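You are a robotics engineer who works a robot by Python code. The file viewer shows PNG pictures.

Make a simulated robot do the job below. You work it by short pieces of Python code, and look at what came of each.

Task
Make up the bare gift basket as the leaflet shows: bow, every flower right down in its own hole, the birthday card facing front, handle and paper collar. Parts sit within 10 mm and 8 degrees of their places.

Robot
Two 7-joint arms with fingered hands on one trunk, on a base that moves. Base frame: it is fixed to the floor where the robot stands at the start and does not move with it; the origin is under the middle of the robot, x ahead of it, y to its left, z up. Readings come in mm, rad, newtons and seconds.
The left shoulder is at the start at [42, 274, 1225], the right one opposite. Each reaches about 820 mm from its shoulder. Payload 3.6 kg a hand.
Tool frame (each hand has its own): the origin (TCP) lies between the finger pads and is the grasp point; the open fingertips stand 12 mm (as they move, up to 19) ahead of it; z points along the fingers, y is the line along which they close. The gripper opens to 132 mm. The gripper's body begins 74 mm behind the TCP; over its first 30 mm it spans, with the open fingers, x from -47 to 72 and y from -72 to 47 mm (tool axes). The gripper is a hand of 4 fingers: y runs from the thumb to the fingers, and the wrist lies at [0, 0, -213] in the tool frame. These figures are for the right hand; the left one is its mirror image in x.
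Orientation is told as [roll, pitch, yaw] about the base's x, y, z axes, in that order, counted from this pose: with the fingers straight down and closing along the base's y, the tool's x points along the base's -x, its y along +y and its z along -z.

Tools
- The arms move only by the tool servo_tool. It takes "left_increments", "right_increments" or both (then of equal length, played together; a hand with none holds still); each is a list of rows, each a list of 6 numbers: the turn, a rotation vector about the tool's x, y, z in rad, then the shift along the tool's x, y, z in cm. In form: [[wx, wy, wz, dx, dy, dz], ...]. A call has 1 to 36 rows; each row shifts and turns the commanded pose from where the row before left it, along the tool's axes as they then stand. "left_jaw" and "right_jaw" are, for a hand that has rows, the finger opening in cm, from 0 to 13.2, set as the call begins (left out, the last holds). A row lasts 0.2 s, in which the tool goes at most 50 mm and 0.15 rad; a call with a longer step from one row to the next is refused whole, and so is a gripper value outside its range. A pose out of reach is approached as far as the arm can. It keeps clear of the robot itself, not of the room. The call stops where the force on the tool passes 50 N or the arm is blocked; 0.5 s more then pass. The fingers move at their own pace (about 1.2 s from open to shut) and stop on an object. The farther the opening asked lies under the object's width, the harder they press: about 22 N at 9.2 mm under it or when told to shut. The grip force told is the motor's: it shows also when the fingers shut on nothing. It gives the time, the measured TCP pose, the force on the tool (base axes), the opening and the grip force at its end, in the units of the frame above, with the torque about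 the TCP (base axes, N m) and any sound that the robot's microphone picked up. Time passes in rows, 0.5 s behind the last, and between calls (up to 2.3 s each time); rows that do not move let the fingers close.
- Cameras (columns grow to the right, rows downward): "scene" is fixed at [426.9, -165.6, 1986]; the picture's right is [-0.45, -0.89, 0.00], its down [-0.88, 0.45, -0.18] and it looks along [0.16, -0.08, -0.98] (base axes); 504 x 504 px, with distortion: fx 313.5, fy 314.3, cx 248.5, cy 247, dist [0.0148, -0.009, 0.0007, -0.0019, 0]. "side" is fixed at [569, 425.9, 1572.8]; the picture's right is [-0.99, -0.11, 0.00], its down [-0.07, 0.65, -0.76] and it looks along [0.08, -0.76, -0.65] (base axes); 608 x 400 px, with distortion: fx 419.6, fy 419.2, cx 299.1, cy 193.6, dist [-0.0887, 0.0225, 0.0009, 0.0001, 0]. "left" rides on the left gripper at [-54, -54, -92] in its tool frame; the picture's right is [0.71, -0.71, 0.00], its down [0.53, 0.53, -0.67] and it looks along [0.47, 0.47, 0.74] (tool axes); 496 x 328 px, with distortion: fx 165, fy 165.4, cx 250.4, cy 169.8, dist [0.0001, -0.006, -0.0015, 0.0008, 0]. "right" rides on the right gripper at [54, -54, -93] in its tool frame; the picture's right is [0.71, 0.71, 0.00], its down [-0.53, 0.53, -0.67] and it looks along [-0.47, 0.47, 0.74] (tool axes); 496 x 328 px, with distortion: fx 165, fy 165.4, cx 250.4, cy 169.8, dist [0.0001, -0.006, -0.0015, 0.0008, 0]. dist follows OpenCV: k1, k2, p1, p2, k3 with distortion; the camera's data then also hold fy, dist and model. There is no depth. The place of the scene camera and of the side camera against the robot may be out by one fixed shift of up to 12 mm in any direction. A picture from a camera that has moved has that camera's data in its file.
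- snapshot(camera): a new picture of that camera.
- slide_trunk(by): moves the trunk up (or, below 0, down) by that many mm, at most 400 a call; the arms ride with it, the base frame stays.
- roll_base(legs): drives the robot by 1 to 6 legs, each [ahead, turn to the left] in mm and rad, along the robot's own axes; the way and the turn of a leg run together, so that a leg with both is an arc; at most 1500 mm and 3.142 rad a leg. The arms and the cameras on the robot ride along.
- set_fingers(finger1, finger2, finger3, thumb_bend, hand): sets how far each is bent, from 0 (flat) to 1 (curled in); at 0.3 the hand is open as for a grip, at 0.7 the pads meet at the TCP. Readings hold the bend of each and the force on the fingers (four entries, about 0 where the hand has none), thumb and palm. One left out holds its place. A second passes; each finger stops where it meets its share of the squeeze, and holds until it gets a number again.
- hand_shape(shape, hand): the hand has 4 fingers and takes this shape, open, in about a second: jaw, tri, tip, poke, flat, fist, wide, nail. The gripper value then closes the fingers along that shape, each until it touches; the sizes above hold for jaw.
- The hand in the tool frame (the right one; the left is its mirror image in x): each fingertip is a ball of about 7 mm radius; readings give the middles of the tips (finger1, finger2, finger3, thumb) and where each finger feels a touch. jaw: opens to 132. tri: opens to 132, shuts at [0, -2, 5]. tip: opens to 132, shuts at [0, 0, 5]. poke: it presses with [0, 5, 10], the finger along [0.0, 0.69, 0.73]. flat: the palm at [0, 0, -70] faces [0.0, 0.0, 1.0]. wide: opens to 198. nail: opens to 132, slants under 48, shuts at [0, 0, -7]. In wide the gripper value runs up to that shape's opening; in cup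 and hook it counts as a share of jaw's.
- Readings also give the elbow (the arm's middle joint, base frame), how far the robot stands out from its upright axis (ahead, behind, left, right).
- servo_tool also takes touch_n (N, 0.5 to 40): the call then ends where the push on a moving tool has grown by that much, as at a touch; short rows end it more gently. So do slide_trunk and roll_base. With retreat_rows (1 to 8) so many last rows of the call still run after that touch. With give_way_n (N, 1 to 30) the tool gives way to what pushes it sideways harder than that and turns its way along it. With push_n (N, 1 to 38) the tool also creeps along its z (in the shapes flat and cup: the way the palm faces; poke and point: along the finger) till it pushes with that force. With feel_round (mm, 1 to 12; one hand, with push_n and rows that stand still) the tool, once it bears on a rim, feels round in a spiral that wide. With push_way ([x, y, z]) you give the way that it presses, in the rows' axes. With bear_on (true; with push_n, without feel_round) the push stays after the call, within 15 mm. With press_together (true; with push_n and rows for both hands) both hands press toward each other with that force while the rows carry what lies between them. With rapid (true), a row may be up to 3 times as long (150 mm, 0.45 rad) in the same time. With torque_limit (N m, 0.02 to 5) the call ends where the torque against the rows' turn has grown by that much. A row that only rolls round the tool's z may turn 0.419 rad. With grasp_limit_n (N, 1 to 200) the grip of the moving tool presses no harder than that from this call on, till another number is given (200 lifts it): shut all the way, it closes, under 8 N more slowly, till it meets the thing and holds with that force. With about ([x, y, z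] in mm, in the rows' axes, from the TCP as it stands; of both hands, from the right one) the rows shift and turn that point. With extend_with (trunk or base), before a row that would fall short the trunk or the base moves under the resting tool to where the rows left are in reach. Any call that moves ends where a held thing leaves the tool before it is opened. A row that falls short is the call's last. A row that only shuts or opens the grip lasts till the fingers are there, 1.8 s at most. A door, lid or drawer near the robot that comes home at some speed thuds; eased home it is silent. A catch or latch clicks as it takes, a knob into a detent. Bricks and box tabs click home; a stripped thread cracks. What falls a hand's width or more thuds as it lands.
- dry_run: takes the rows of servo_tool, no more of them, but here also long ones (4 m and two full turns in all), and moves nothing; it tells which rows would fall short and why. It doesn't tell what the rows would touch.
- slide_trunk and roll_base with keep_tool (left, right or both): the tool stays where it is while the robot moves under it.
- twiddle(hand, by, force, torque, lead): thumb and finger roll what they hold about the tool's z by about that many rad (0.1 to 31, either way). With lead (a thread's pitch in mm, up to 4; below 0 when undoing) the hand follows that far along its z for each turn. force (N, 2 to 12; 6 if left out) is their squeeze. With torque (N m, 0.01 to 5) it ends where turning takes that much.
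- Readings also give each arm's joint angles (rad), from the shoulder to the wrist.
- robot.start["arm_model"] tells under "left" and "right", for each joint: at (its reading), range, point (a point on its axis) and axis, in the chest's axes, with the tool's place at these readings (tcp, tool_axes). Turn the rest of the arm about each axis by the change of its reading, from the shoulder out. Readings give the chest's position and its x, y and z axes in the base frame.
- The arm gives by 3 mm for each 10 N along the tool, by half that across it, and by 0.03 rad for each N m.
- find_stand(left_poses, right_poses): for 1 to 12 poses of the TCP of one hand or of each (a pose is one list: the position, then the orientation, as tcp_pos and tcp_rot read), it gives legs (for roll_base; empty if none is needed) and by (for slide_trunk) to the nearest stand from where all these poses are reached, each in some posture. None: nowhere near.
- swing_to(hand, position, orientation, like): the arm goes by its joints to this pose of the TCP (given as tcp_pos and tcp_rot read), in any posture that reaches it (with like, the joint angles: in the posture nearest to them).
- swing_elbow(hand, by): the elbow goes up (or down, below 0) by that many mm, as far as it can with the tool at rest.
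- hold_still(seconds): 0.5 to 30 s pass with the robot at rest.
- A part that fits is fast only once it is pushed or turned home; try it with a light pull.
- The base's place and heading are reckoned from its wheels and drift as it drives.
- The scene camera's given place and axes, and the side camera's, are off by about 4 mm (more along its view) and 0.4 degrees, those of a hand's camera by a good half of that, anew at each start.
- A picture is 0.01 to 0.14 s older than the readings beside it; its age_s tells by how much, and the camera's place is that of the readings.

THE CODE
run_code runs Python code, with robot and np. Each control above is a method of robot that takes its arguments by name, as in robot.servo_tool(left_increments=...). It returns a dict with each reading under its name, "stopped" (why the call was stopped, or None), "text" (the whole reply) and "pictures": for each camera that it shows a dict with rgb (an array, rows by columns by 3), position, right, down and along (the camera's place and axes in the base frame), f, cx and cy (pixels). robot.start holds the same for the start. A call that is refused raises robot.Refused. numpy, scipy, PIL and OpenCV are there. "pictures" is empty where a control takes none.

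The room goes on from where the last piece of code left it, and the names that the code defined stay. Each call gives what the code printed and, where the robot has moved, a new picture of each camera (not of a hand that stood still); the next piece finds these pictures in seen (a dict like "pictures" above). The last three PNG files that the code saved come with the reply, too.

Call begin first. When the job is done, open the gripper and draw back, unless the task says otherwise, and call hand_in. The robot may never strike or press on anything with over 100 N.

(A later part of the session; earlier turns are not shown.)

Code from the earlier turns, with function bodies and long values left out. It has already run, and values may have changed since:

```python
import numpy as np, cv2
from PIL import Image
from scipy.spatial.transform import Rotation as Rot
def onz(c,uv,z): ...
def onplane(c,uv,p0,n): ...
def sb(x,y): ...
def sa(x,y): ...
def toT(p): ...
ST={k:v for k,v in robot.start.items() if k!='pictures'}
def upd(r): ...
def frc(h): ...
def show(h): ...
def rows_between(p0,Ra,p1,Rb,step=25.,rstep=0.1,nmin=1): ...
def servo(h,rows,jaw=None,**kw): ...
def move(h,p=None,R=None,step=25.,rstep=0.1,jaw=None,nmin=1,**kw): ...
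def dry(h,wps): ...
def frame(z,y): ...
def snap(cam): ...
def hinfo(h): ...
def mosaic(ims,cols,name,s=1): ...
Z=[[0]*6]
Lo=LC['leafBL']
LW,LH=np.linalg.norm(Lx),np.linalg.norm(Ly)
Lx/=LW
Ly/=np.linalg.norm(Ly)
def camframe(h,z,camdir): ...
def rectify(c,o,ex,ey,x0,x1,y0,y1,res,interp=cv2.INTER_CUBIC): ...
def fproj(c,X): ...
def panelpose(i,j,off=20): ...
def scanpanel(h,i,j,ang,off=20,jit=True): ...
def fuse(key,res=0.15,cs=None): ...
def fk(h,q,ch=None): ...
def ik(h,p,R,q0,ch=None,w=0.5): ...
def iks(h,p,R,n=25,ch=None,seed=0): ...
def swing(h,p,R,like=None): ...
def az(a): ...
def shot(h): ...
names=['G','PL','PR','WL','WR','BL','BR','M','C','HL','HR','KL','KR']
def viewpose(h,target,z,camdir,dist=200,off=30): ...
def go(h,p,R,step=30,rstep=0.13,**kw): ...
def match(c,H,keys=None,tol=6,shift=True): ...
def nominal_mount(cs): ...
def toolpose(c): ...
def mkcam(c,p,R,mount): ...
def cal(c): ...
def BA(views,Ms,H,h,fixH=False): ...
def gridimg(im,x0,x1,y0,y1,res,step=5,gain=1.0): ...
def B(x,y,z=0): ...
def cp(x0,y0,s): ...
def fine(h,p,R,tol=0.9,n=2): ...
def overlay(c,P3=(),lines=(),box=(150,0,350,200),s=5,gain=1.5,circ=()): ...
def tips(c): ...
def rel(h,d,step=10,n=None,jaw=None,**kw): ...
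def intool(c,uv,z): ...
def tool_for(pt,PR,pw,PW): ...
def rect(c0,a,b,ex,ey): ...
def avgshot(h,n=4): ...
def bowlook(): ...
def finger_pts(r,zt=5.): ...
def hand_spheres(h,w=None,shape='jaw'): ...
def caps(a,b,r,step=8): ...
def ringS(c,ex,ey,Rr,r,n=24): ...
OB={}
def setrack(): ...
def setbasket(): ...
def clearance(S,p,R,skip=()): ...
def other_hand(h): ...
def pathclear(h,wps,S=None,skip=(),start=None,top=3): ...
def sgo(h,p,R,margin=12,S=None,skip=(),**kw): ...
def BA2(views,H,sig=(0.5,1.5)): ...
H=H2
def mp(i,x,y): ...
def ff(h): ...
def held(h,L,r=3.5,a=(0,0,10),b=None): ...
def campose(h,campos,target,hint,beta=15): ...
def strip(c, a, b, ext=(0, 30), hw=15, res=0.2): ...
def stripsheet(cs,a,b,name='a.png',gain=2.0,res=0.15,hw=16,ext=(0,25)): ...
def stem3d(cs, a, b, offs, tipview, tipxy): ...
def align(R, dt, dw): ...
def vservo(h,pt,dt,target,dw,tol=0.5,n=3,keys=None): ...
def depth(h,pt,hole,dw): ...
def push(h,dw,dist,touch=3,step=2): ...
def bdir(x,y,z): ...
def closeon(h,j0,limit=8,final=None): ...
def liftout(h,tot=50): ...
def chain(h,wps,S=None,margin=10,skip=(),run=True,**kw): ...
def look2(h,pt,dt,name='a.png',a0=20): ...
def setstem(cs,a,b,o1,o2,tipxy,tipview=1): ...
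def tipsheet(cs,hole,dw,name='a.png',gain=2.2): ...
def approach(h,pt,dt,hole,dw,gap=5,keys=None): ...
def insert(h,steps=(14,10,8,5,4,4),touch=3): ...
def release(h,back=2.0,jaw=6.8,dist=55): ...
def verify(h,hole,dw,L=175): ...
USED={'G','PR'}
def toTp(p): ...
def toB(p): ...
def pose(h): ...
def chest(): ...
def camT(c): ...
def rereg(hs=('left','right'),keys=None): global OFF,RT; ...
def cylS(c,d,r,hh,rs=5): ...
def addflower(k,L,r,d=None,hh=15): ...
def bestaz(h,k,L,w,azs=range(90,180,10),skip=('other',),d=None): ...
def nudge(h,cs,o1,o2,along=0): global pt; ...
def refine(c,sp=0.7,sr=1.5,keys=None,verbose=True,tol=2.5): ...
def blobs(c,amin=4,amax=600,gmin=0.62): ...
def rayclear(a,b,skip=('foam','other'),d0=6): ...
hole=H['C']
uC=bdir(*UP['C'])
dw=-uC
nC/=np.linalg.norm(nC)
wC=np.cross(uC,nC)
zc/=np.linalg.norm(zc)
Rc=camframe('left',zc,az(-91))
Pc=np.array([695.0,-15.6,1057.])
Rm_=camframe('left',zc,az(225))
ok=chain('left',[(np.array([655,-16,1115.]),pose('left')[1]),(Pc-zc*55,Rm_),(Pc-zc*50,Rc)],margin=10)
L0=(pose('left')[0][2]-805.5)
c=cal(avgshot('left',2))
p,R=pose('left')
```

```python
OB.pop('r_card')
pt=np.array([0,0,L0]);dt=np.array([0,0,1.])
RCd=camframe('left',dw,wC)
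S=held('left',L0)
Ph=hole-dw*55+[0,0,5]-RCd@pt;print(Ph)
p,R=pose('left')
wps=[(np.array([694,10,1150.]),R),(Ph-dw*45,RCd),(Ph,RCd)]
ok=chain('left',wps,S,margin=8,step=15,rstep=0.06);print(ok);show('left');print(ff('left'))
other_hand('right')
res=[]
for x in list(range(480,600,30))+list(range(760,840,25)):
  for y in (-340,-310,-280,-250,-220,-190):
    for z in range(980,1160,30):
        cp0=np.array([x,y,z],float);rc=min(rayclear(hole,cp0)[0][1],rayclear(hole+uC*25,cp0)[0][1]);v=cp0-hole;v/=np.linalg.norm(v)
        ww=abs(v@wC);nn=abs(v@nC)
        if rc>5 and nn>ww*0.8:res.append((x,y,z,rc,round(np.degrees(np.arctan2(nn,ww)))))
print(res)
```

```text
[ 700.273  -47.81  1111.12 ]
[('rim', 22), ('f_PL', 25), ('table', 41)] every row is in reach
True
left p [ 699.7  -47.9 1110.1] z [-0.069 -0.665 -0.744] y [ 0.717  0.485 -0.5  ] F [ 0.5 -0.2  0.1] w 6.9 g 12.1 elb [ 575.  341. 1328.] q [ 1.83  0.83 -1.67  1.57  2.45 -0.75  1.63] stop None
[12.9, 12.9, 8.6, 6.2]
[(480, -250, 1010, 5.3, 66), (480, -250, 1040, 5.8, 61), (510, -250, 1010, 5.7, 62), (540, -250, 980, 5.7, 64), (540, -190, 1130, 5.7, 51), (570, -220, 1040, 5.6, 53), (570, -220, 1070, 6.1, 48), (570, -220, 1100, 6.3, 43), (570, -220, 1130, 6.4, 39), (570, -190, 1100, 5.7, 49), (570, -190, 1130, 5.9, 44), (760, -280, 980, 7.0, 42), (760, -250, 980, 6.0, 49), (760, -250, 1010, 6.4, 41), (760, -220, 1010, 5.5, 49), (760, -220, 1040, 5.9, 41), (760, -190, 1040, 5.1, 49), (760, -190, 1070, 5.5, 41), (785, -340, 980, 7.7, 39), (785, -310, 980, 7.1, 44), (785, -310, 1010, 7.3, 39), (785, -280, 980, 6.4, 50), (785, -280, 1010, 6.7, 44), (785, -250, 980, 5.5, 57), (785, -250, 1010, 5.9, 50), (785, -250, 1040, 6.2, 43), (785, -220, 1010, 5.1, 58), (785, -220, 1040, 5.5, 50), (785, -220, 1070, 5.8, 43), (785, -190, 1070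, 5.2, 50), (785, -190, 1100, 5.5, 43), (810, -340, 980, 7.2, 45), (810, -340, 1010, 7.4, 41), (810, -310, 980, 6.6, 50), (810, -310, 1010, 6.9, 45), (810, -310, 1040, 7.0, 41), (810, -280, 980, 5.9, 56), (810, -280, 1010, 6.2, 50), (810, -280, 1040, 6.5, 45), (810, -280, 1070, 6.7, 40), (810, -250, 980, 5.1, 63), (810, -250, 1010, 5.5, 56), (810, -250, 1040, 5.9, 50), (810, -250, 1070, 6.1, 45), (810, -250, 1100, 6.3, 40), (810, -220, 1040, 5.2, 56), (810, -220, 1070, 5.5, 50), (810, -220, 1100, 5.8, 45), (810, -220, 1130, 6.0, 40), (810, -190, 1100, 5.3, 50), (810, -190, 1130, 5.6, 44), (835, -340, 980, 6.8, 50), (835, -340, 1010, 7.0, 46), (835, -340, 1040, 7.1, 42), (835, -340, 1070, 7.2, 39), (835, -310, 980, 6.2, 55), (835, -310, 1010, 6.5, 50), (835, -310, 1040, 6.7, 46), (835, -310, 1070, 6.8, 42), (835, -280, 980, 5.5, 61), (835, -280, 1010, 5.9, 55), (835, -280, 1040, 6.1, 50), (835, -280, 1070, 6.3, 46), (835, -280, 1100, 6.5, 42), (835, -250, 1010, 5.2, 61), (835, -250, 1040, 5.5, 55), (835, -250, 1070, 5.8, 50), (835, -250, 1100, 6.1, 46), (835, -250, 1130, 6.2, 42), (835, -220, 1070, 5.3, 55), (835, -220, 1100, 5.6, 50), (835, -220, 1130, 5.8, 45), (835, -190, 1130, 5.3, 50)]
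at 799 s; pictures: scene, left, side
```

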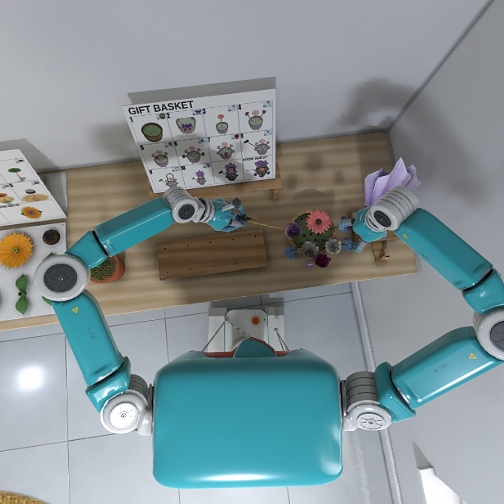

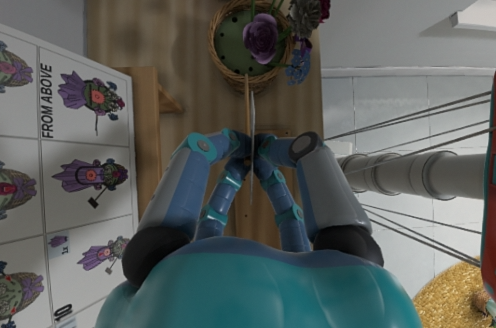

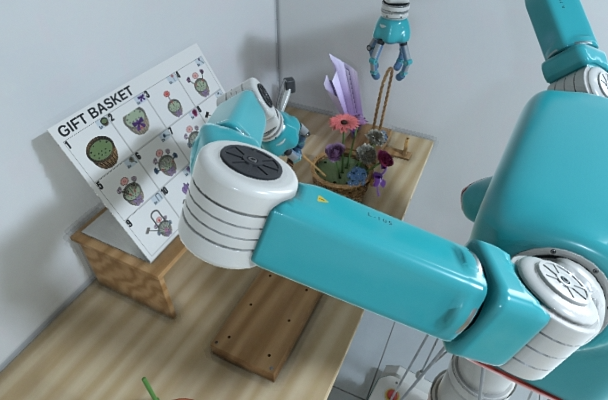

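```python
cLf=cal(avgshot('left',4))
print(Lo,Lx,Ly,LW,LH)
im=rectify(cLf,Lo,Lx,Ly,LW*0.47,LW+10,-10,LH*0.62,0.2)
Image.fromarray(np.clip(im*1.6,0,255).astype(np.uint8)).save('b.png')
for cp0 in [(570,-220,1100),(555,-205,1120),(570,-220,1070),(570,-190,1120)]:
  for hn,hint in dict(up=(0,0,1),fw=(1,0,0),lf=(0,1,0),uplf=(0,1,1),fwlf=(1,1,0),bk=(-1,0,0),rt=(0,-1,0)).items():
    for beta in (5,18):
        P_,R_=campose('right',cp0,hole-dw*25,hint,beta)
        cl=clearance(hand_spheres('right',59),P_,R_);m=min(cl.items(),key=lambda kv:kv[1])
        if m[1]>15:
            t=dry('right',[(P_+[0,0,80],R_),(P_,R_)])['text'].split('\n')[0]
            print(cp0,hn,beta,P_.round(),R_[:,2].round(2),m[0],round(m[1]),t[:130])
```

```text
[870.116 248.949 970.392] [ 0.001 -1.    -0.006] [ 0.52  -0.005  0.854] 415.3887456479807 292.73878314563746
(555, -205, 1120) up 5 [ 548. -203.  999.] [ 0.56 -0.13 -0.82] f_WL 18 every row is in reach
(555, -205, 1120) fwlf 5 [ 564. -267. 1016.] [ 0.54 -0.05 -0.84] f_WL 15 every row is in reach
(555, -205, 1120) bk 5 [ 663. -212. 1064.] [ 0.41 -0.12 -0.91] f_G 23 right hand would fall short: row 8, 9 (row 8: joint 3, 7 at its end (1 is at the shoulder); short by 9.0 mm and 0.122 rad; another
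(555, -205, 1120) rt 5 [ 608. -150. 1025.] [ 0.48 -0.2  -0.86] f_PL 35 every row is in reach
(555, -205, 1120) rt 18 [ 613. -176. 1017.] [ 0.44 -0.41 -0.79] f_PL 20 every row is in reach
(570, -190, 1120) up 5 [ 559. -185.  999.] [ 0.5  -0.2  -0.84] f_WL 23 every row is in reach
(570, -190, 1120) uplf 5 [ 581. -266. 1026.] [ 0.48 -0.1  -0.87] f_WL 15 every row is in reach
(570, -190, 1120) bk 5 [ 674. -202. 1059.] [ 0.35 -0.18 -0.92] f_PL 21 right hand would fall short: row 8, 9 (row 8: joint 3, 7 at its end (1 is at the shoulder); short by 4.0 mm and 0.052 rad; another
(570, -190, 1120) rt 5 [ 619. -142. 1020.] [ 0.43 -0.26 -0.87] f_PL 33 every row is in reach
(570, -190, 1120) rt 18 [ 623. -168. 1013.] [ 0.39 -0.47 -0.79] f_PL 16 every row is in reach
at 799 s; pictures: scene, side, b.png
```

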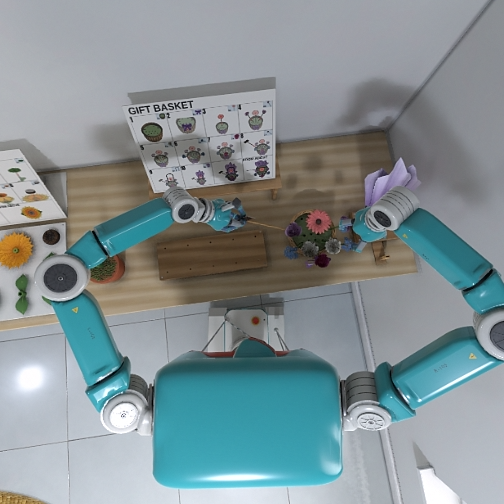

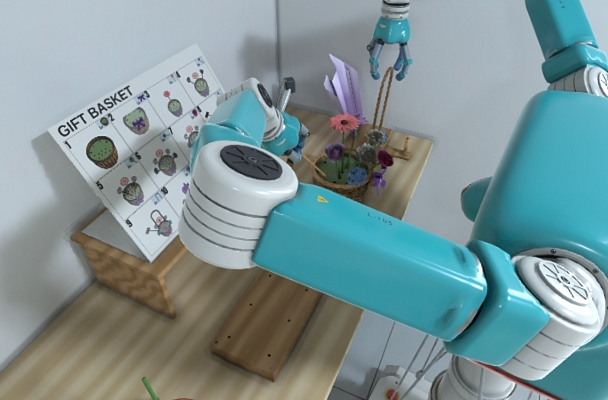

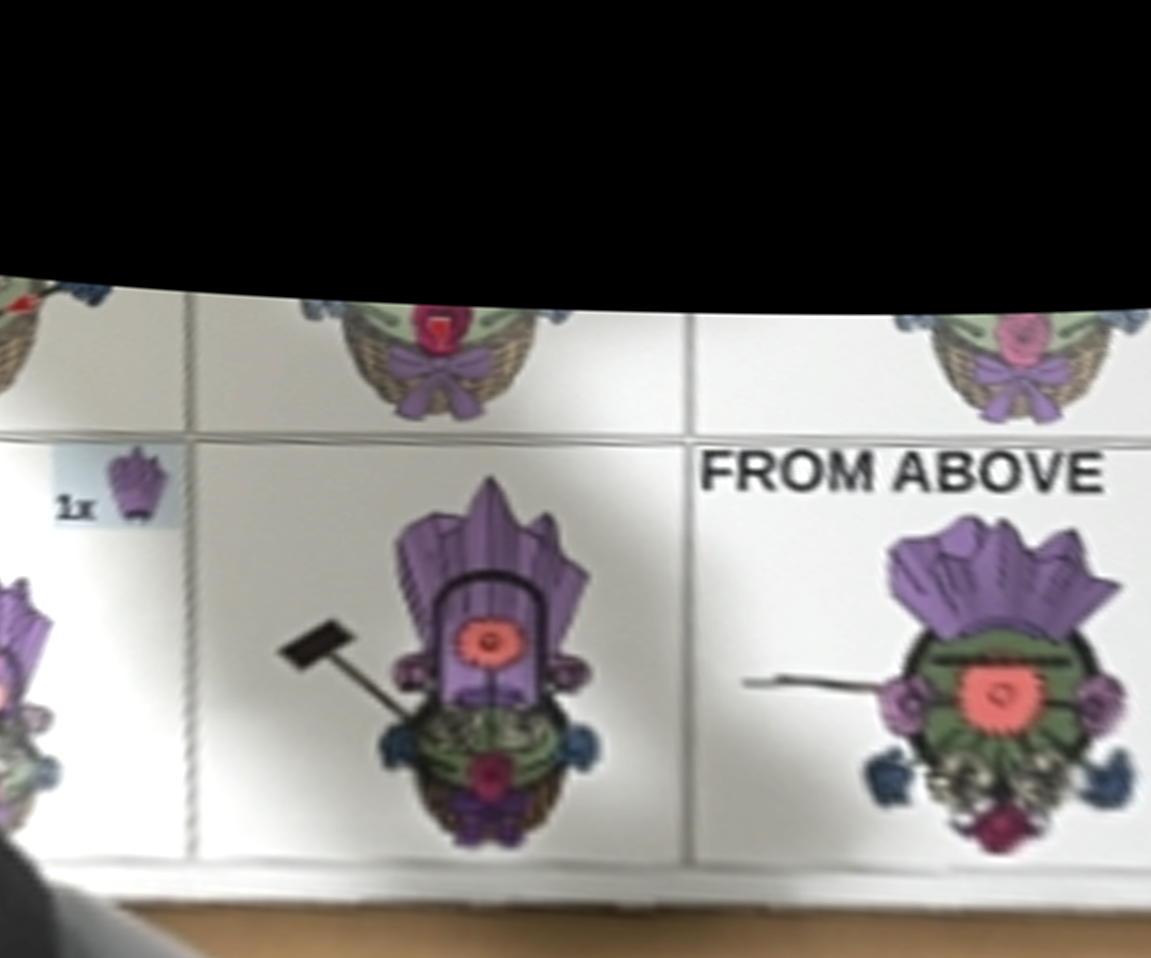

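```python
P_,R_=campose('right',(565,-188,1128),hole-dw*25,(0,0,1),6)
ok=chain('right',[(np.array([580,-230,1150.]),camframe('right',[0.2,0,-1],az(-40))),(P_+[0,0,70],R_),(P_,R_)],margin=15);print(ok);show('right')
if ok:
    c1=refine(avgshot('left',3));c2=refine(avgshot('right',3));cs=[c1,c2]
    b=c1['p']+c1['R']@pt;a=b-(c1['R']@dt)*200
    stripsheet(cs,a,b,hw=14,ext=(0,25),res=0.15)
    Image.fromarray(overlay(cs[1],[H[k] for k in names if k not in USED],lines=[[a,b]],box=(100,0,400,200),s=4)).save('b.png')
```

```text
[('f_WL', 29), ('f_BL', 42), ('f_PL', 60)] every row is in reach
True
right p [ 557.2 -183.6 1006.7] z [ 0.523 -0.207 -0.827] y [-0.806 -0.435 -0.401] F [-0.1 -0.7 -0.2] w 59.0 g 0.1 elb [ 462. -330. 1401.] q [ 2.18  0.62 -2.07  2.39 -2.01  1.14  1.74] stop None
refine ['C', 'HR', 'KR'] [ 0.1  0.4 -0.4  1.2 -0.2  0.1] rms px 0.2
refine ['C', 'HL'] [ 0.2  1.1 -0.1  0.4 -0.1  0.4] rms px 0.05
at 804 s; pictures: scene, right, side, a.png, b.png
```

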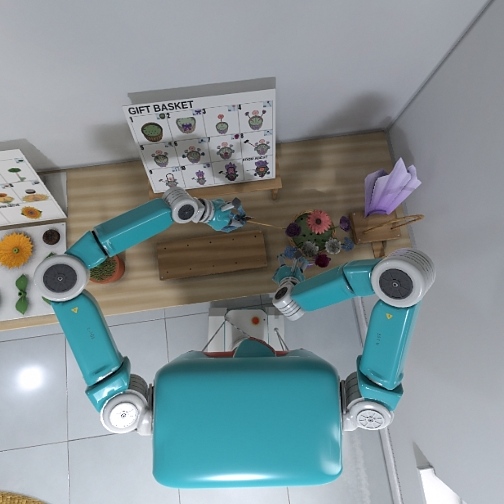

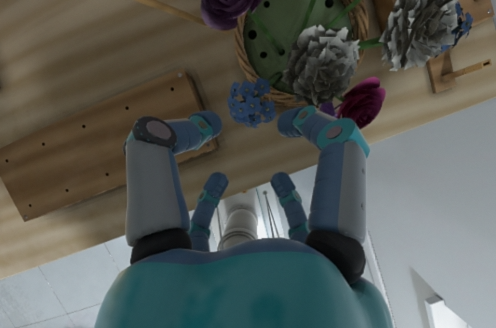

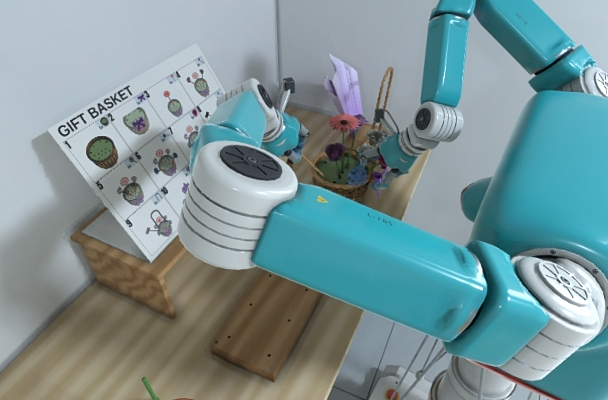

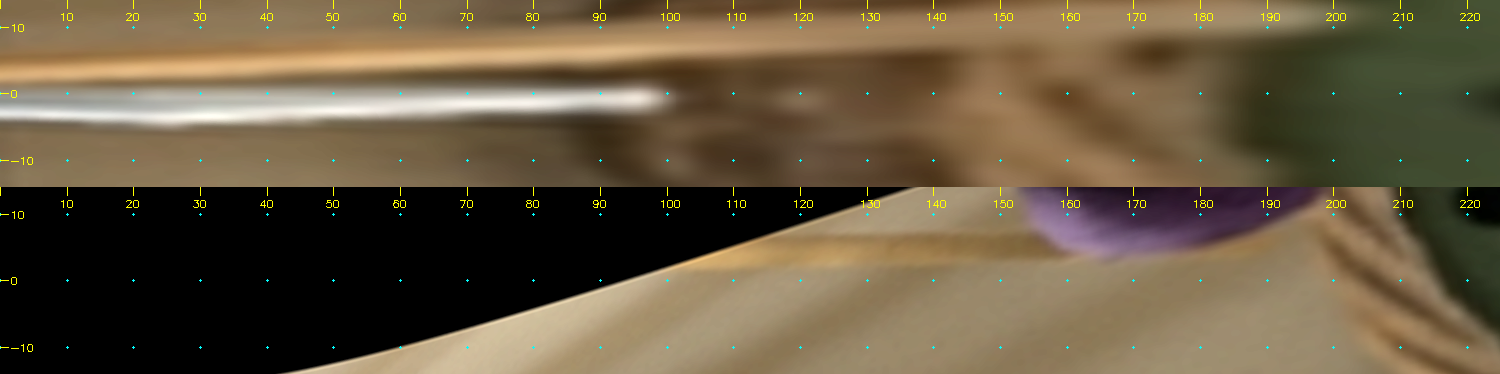

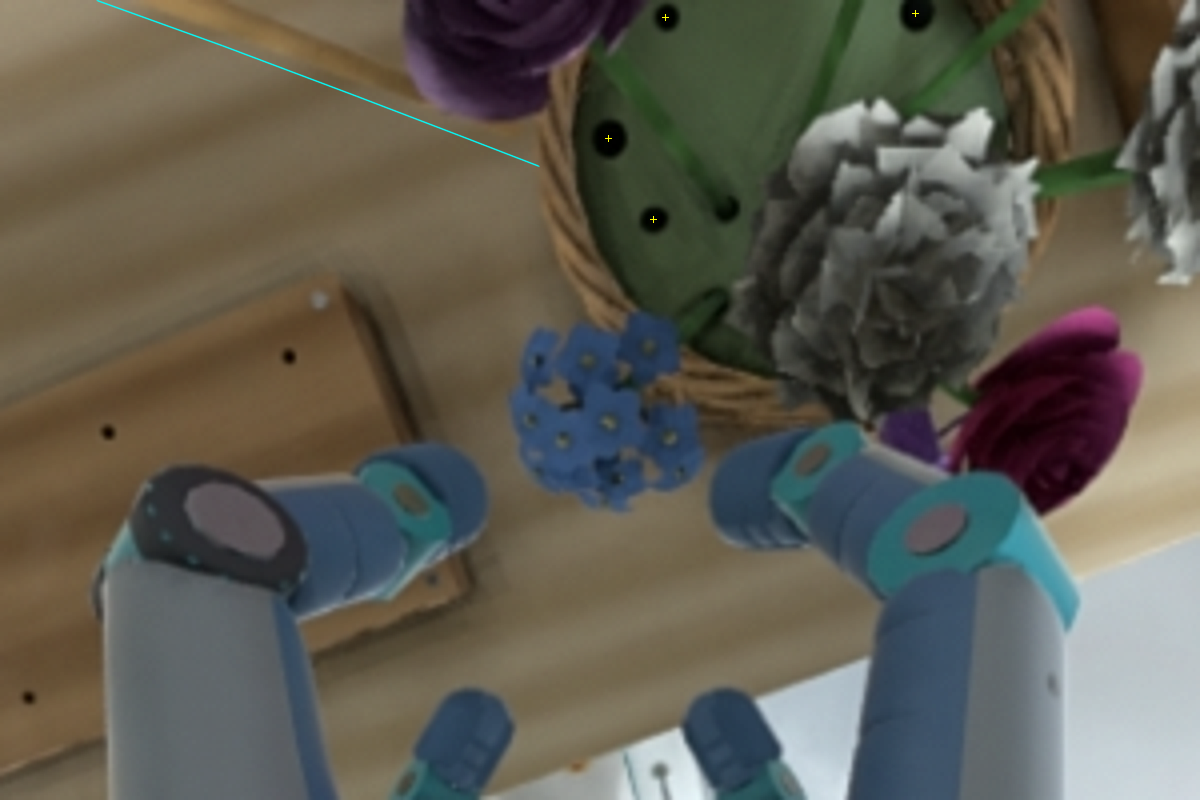

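```python
pt,dt=setstem(cs,a,b,((10,4.1),(190,11.2)),((120,4.3),(155,5.2)),(200,11.6),tipview=0)
pt=pt+dt*(L0-pt[2])/dt[2];print(pt)
c=vservo('left',pt,dt,hole-dw*24+[0,0,2],dw,tol=1.5,n=1)
def look3(h,L=200,hw=14,res=0.15,ext=(0,25)):
    global cs,a,b
    o='left' if h=='right' else 'right'
    c1=refine(avgshot(h,3));c2=refine(avgshot(o,3));cs=[c1,c2]
    b=c1['p']+c1['R']@pt;a=b-(c1['R']@dt)*L
    stripsheet(cs,a,b,hw=hw,ext=ext,res=res)
look3('left');print(ff('left'));show('left')
```

```text
pt [ -7.123   9.706 260.152] dt [-0.027  0.028  0.999]
[ -6.878   9.451 251.2  ]
 err [-14.68 -21.5  -23.41] lat 12.36 ang 2.48
 err [-0.96 -1.01  1.32] lat 1.9 ang 0.31
refine ['C', 'HR', 'KL', 'KR'] [ 0.1  0.3 -0.4  0.8 -0.2  0.1] rms px 0.2
refine ['C', 'HL'] [ 0.1  1.  -0.1  0.4  0.   0.3] rms px 0.09
[13.0, 12.9, 9.1, 6.0]
left p [ 696.8  -69.6 1086.3] z [-0.108 -0.658 -0.746] y [ 0.712  0.473 -0.52 ] F [0.6 0.1 0.4] w 7.7 g 11.7 elb [ 585.  321. 1307.] q [ 1.78  0.75 -1.66  1.5   2.44 -0.75  1.61] stop None
at 805 s; pictures: scene, left, side, a.png
```

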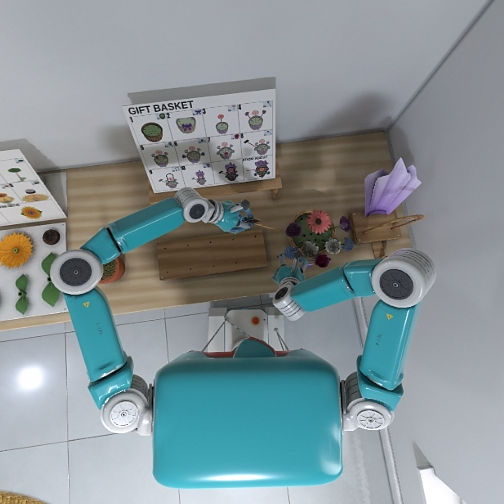

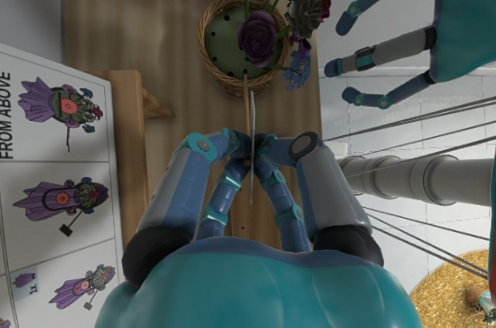

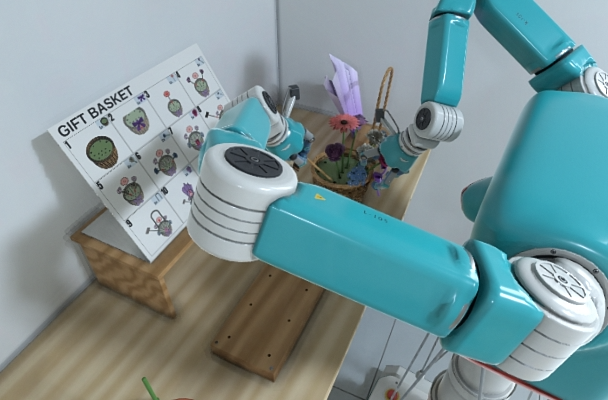

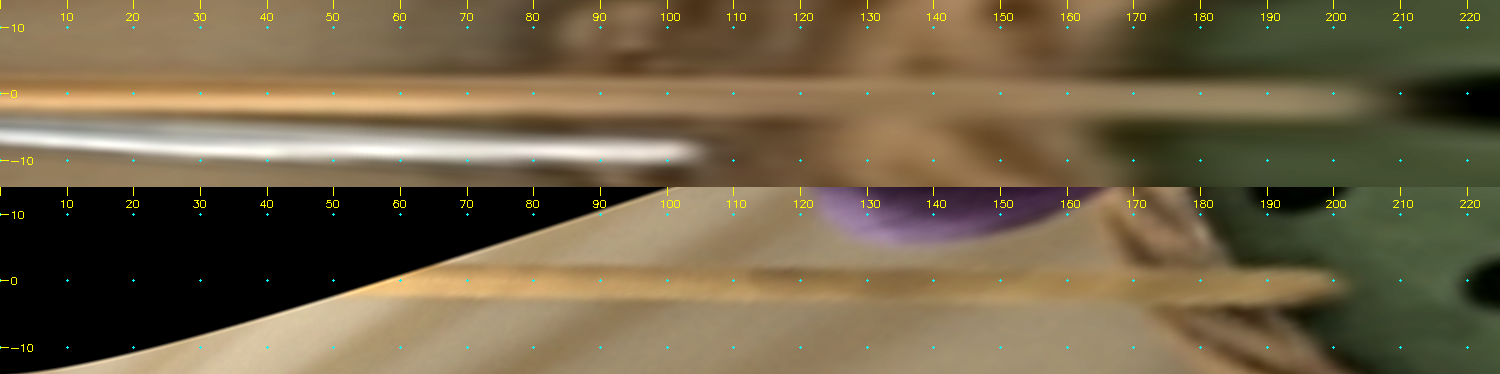

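```python
pt,dt=setstem(cs,a,b,((10,-0.2),(190,-1.2)),((70,-0.1),(190,-1.0)),(202.5,-1.0))
c=cs[0];ax_=c['R']@dt;tipw=c['p']+c['R']@pt
top=tipw-ax_*(pt[2]+12.3)
w_=wC-ax_*(wC@ax_);w_/=np.linalg.norm(w_);n_=np.cross(w_,-ax_);print(n_,nC)
mosaic([gridimg(rectify(c,top+ax_*k,w_,n_,-45,45,-12,12,0.07),-45,45,-12,12,0.07,5,1.5) for k in (0,35)],1,'a.png')
```

```text
pt [ -5.81    8.818 252.926] dt [-0.02   0.028  0.999]
[-0.997  0.064  0.043] [-0.997  0.062  0.041]
at 805 s; pictures: a.png
```

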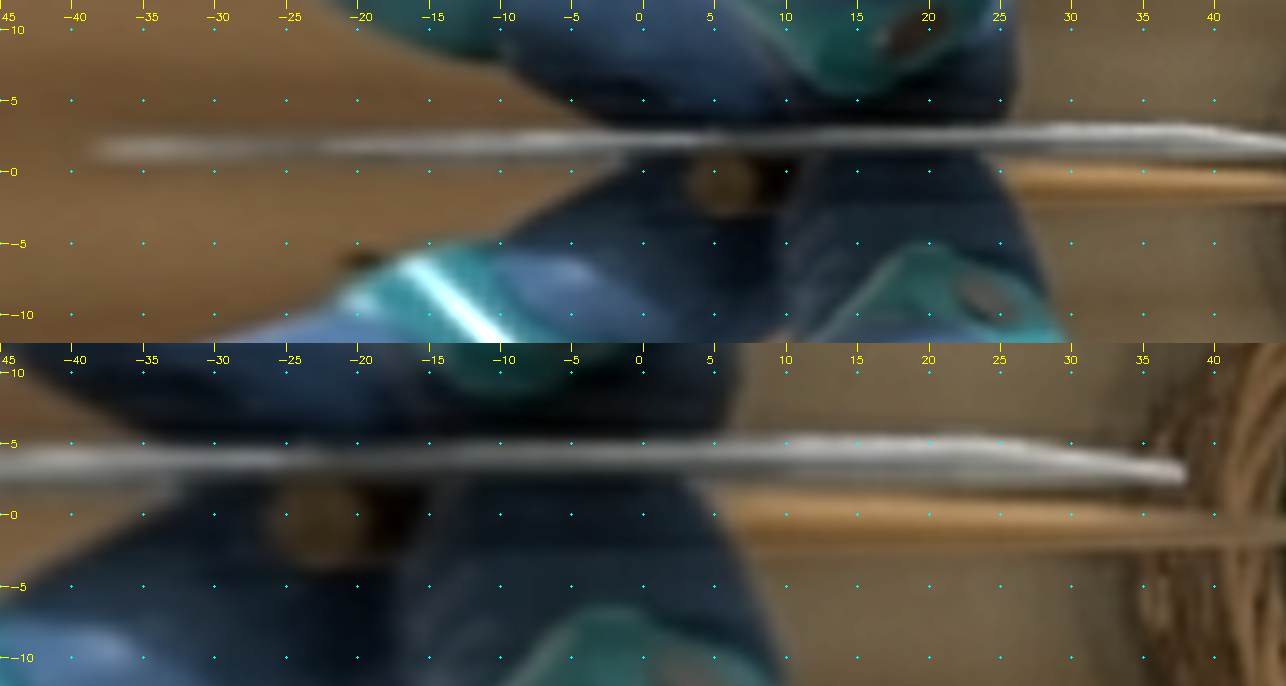

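```python
p,R=pose('left');tipw=p+R@pt
R2=Rot.from_rotvec(uC*np.radians(1.7)).as_matrix()@R
servo('left',rows_between(p,R,tipw-R2@pt,R2,8,0.02,2))
cs=approach('left',pt,dt,hole,dw,gap=7);show('left');print(ff('left'))
```

```text
err [  1.42 -11.17 -13.11] lat 2.68 ang 0.81
 err [ 0.88 -0.61  0.91] lat 1.36 ang 0.31
 err [-0.24 -1.1  -0.35] lat 0.61 ang 0.28
 err [0.31 0.33 0.04] lat 0.37 ang 0.28
refine ['C', 'HR', 'KL', 'KR'] [-0.4  0.2  0.   0.1  0.1 -0.1] rms px 0.36
refine ['C', 'HL'] [ 0.1  0.9 -0.1  0.3  0.   0.5] rms px 0.08
left p [ 695.8  -80.1 1073.2] z [-0.106 -0.662 -0.742] y [ 0.693  0.487 -0.532] F [-0.8 -0.1  1. ] w 8.3 g 12.0 elb [ 589.  312. 1300.] q [ 1.77  0.71 -1.66  1.49  2.44 -0.72  1.64] stop None
[13.0, 12.7, 8.6, 4.8]
at 809 s; pictures: scene, left, side, a.png
```

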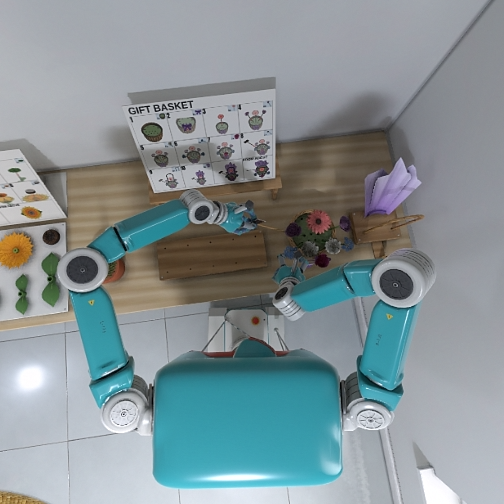

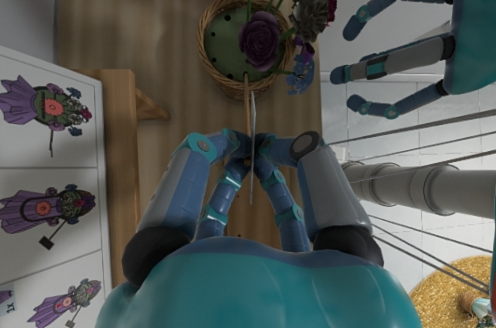

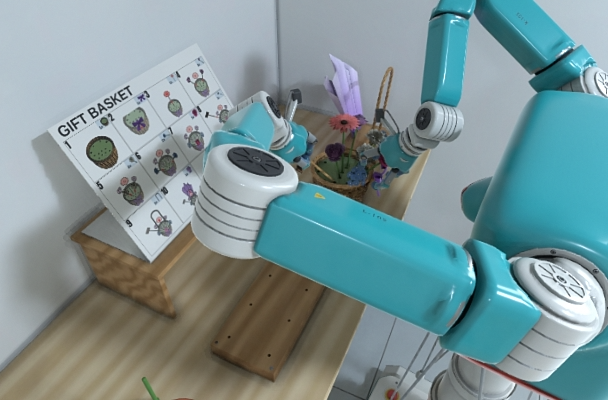

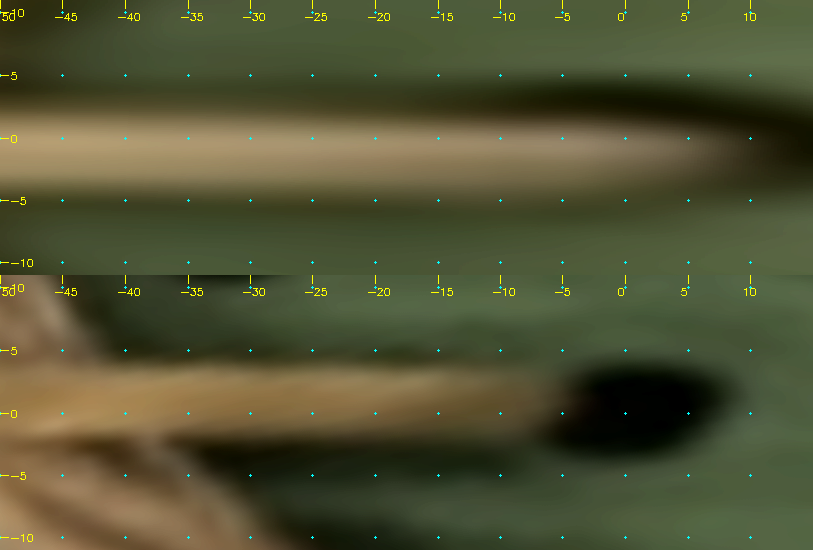

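```python
cs=nudge('left',cs,-1.0,0.6);print(ff('left'))
```

```text
nudge [ 0.95  1.21 -1.17] view angle 49.0
refine ['C', 'HR', 'KL', 'KR'] [-1.1  0.2 -0.1  0.2  0.4 -0.8] rms px 0.26
refine ['C', 'HL'] [ 0.1  0.9 -0.1  0.4 -0.   0.4] rms px 0.07
[12.6, 12.5, 8.7, 4.9]
at 810 s; pictures: scene, side, a.png
```

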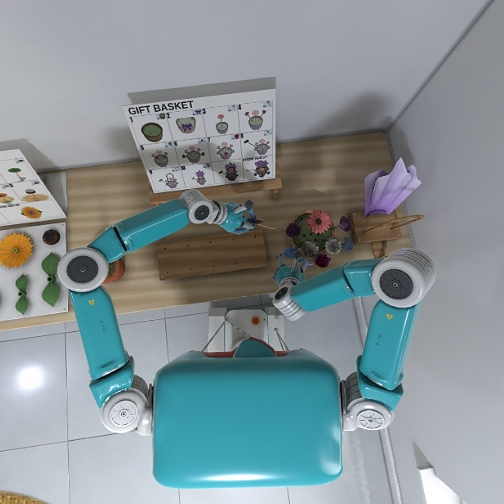

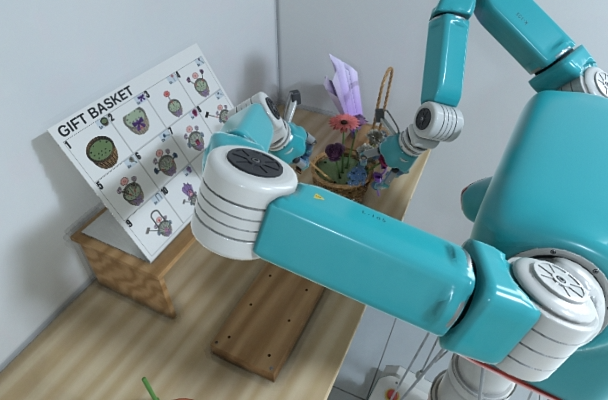

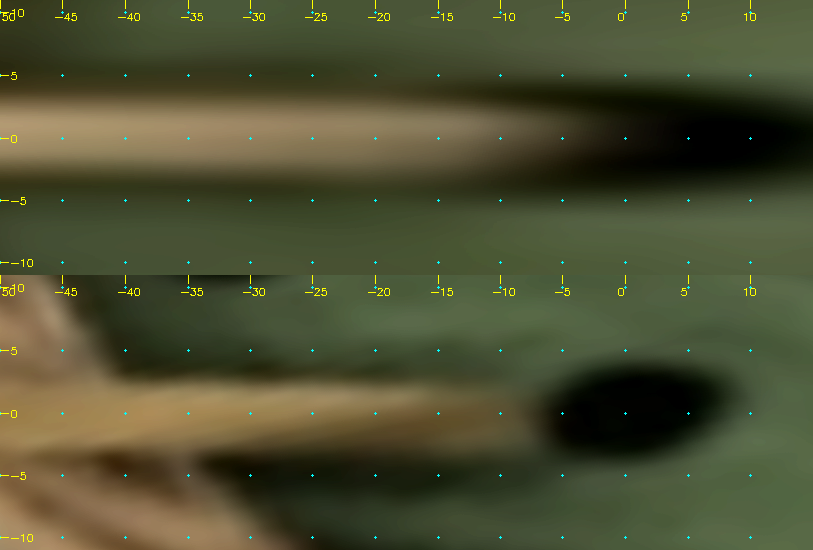

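```python
insert('left',steps=(16,12,10,8,5,4,4))
cs=[refine(avgshot('left',2)),refine(avgshot('right',2))];stripsheet(cs,hole-dw*130,hole,ext=(0,15),hw=18,res=0.14)
```

```text
depth,lat [9.6 0.6] Fax 0.8 F [1.1 1.  0.1] ff [12.6, 12.5, 8.6, 5.0] w 8.1  []
depth,lat [22.5  1.2] Fax 0.1 F [ 0.4 -0.4  0.4] ff [12.7, 12.6, 8.6, 5.2] w 8.4  []
depth,lat [31.2  0.8] Fax -0.4 F [ 0.8 -0.9  0.1] ff [12.6, 12.5, 8.6, 4.9] w 8.2  []
depth,lat [39.8  1.9] Fax 1.1 F [-0.7  0.7  0.9] ff [12.5, 12.5, 8.5, 4.9] w 8.1  []
depth,lat [45.7  0.4] Fax -1.0 F [-0.1 -0.9 -0.6] ff [12.4, 12.3, 8.6, 4.9] w 7.9  []
depth,lat [48.   1.2] Fax 0.7 F [0.  0.2 0.8] ff [12.5, 12.6, 8.6, 5.0] w 7.9  []
depth,lat [49.3  0.6] Fax 2.3 F [1.3 0.8 2.2] ff [13.5, 13.5, 9.0, 5.1] w 8.5 stopped in row 4 (left hand): the force on the tool changed by as much []
mean F [0.22 1.4  1.78] axial 2.27 T [ 0.03 -0.01 -0.01] [[-3.7, 1.7, 4.1], [-1.4, 3.9, 3.4], [4.1, 2.2, 3.6], [-1.3, -5.0, 3.7]]
refine ['HR', 'KR'] [-0.1  0.3 -0.3  0.6  0.  -0.1] rms px 0.08
refine ['HL'] [ 0.2  1.  -0.   0.4 -0.1  0.5] rms px 0.08
at 822 s; pictures: scene, left, side, a.png
```

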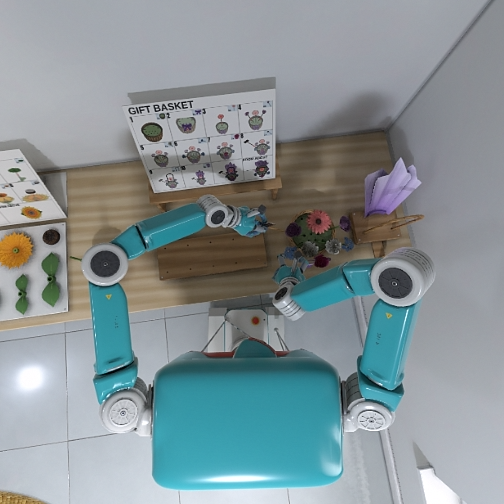

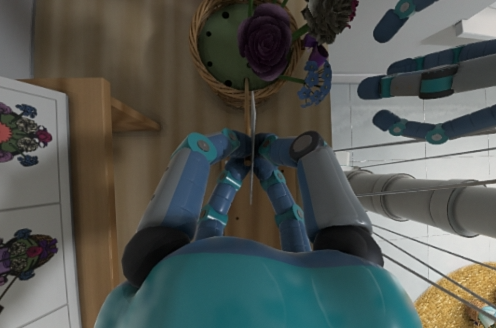

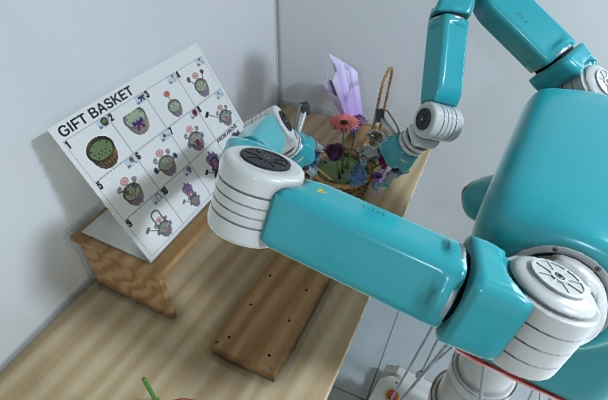

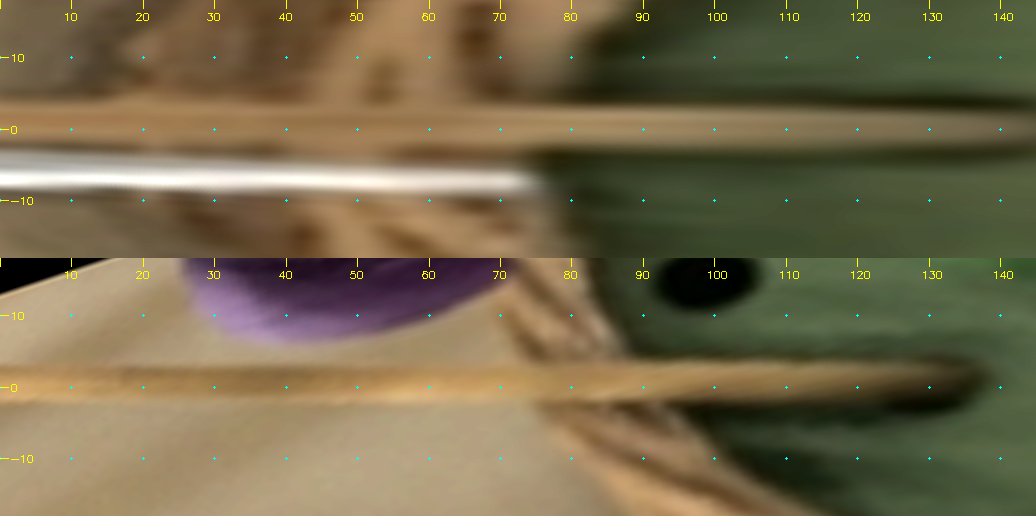

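```python
rel('left',-dw*1.2,n=2)
p,R=pose('left');piv=hole+dw*23
axr=np.cross(uC,[0,0,-1.]);axr/=np.linalg.norm(axr)
Q=Rot.from_rotvec(axr*np.radians(1.6)).as_matrix()
r=servo('left',rows_between(p,R,piv+Q@(p-piv),Q@R,1.2,0.02,4),touch_n=1.5);print(r['stopped']);show('left');print(ff('left'))
servo('left',Z*4,1.3);print(ST['left_width'],ff('left'))
servo('left',Z*4,2.2);print(ST['left_width'],ff('left'))
servo('left',Z*4,4.0);print(ST['left_width'],ff('left'))
c=refine(avgshot('left',3))
top=hole+uC*(265.2-48)
mosaic([gridimg(rectify(c,top-uC*k,wC,nC,-55,45,-15,15,0.07),-55,45,-15,15,0.07,5,1.5) for k in (0,35)],1,'a.png')
```

```text
stopped in row 6 (left hand): the force on the tool changed by as much as was asked; the commanded pose now lies on the row's line, as far along as the tool got
left p [ 693.5 -112.2 1027.7] z [-0.105 -0.682 -0.724] y [ 0.695  0.471 -0.544] F [-0.3 -1.6  0.2] w 8.7 g 11.6 elb [ 597.  282. 1272.] q [ 1.68  0.6  -1.68  1.42  2.4  -0.63  1.62] stop stopped in row 6 (left hand): the force on the tool changed by as much as was asked; the commanded pose now lies on the row's line, as far along as the tool got
[13.6, 12.8, 8.9, 4.9]
12.9 [0.9, 0.2, 0.4, 0.0]
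22.3 [0.0, 0.0, 0.0, 0.0]
40.1 [0.1, 0.0, 0.0, 0.1]
refine ['HR', 'KR'] [-0.2  0.3 -0.3  0.6  0.1 -0.3] rms px 0.12
at 829 s; pictures: scene, left, side, a.png
```

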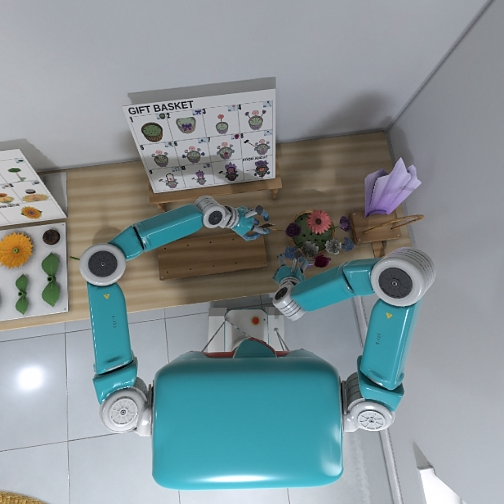

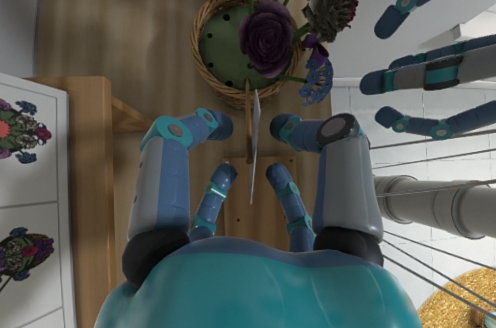

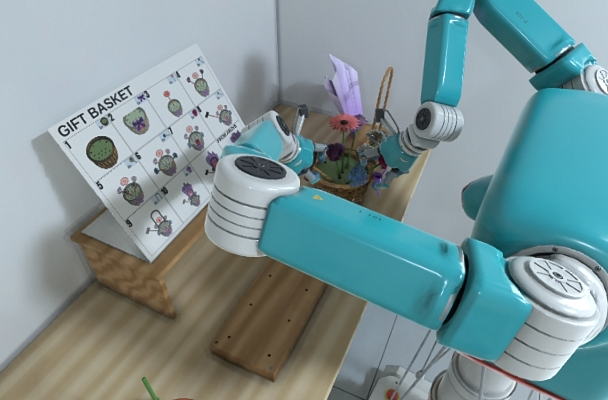

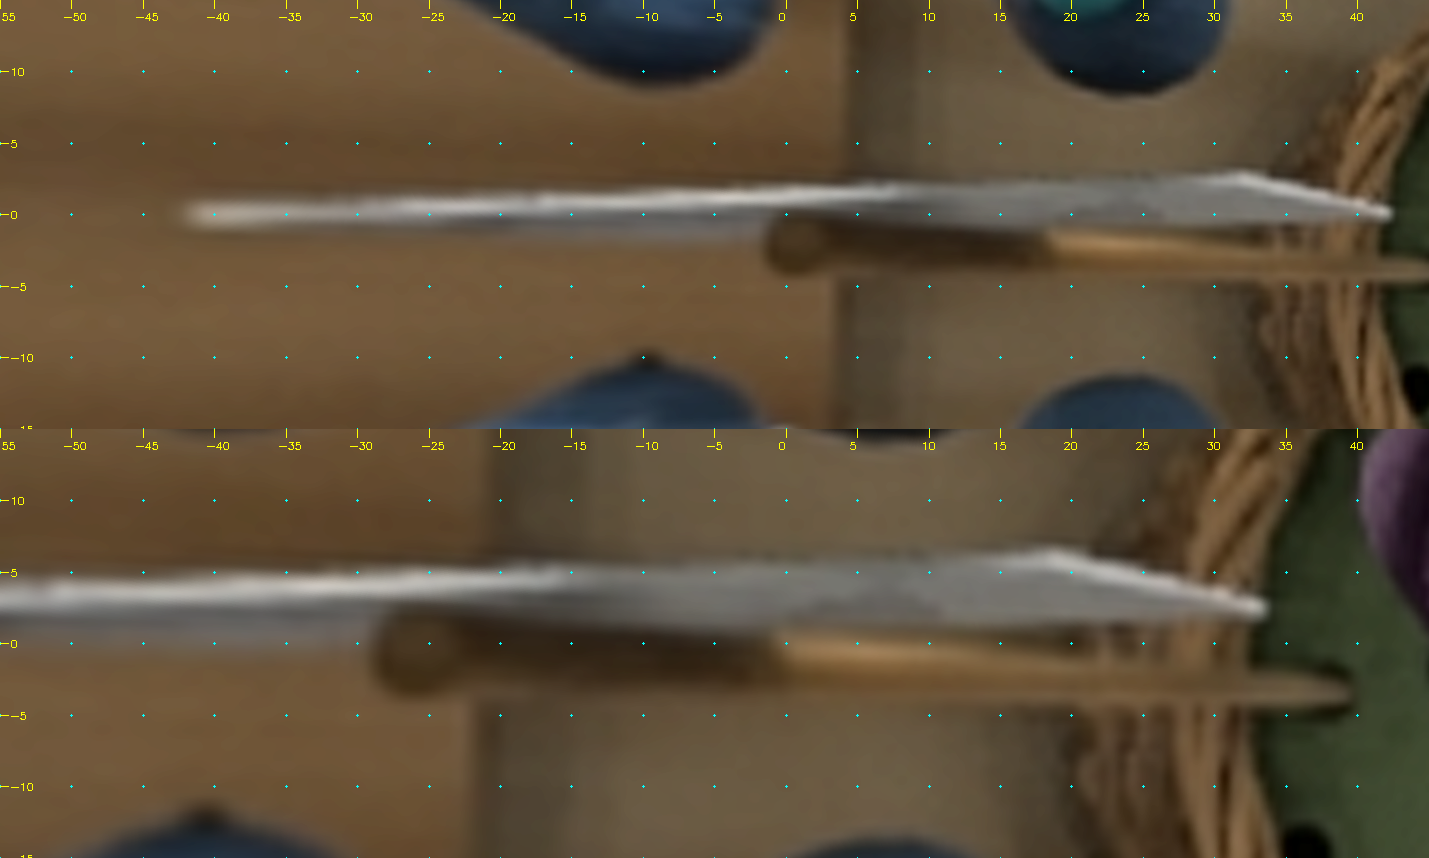

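```python
ims=[]
for t_ in (5,15):
    upd(robot.hold_still(seconds=t_))
    c=refine(avgshot('left',3))
    ims.append(gridimg(rectify(c,top,wC,nC,-55,45,-10,10,0.07),-55,45,-10,10,0.07,5,1.5))
mosaic(ims,1,'a.png')
```

```text
refine ['HR', 'KR'] [-0.1  0.4 -0.3  0.6  0.1 -0.2] rms px 0.09
refine ['HR', 'KR'] [-0.1  0.3 -0.3  0.6  0.1 -0.2] rms px 0.09
at 849 s; pictures: scene, side, a.png
```

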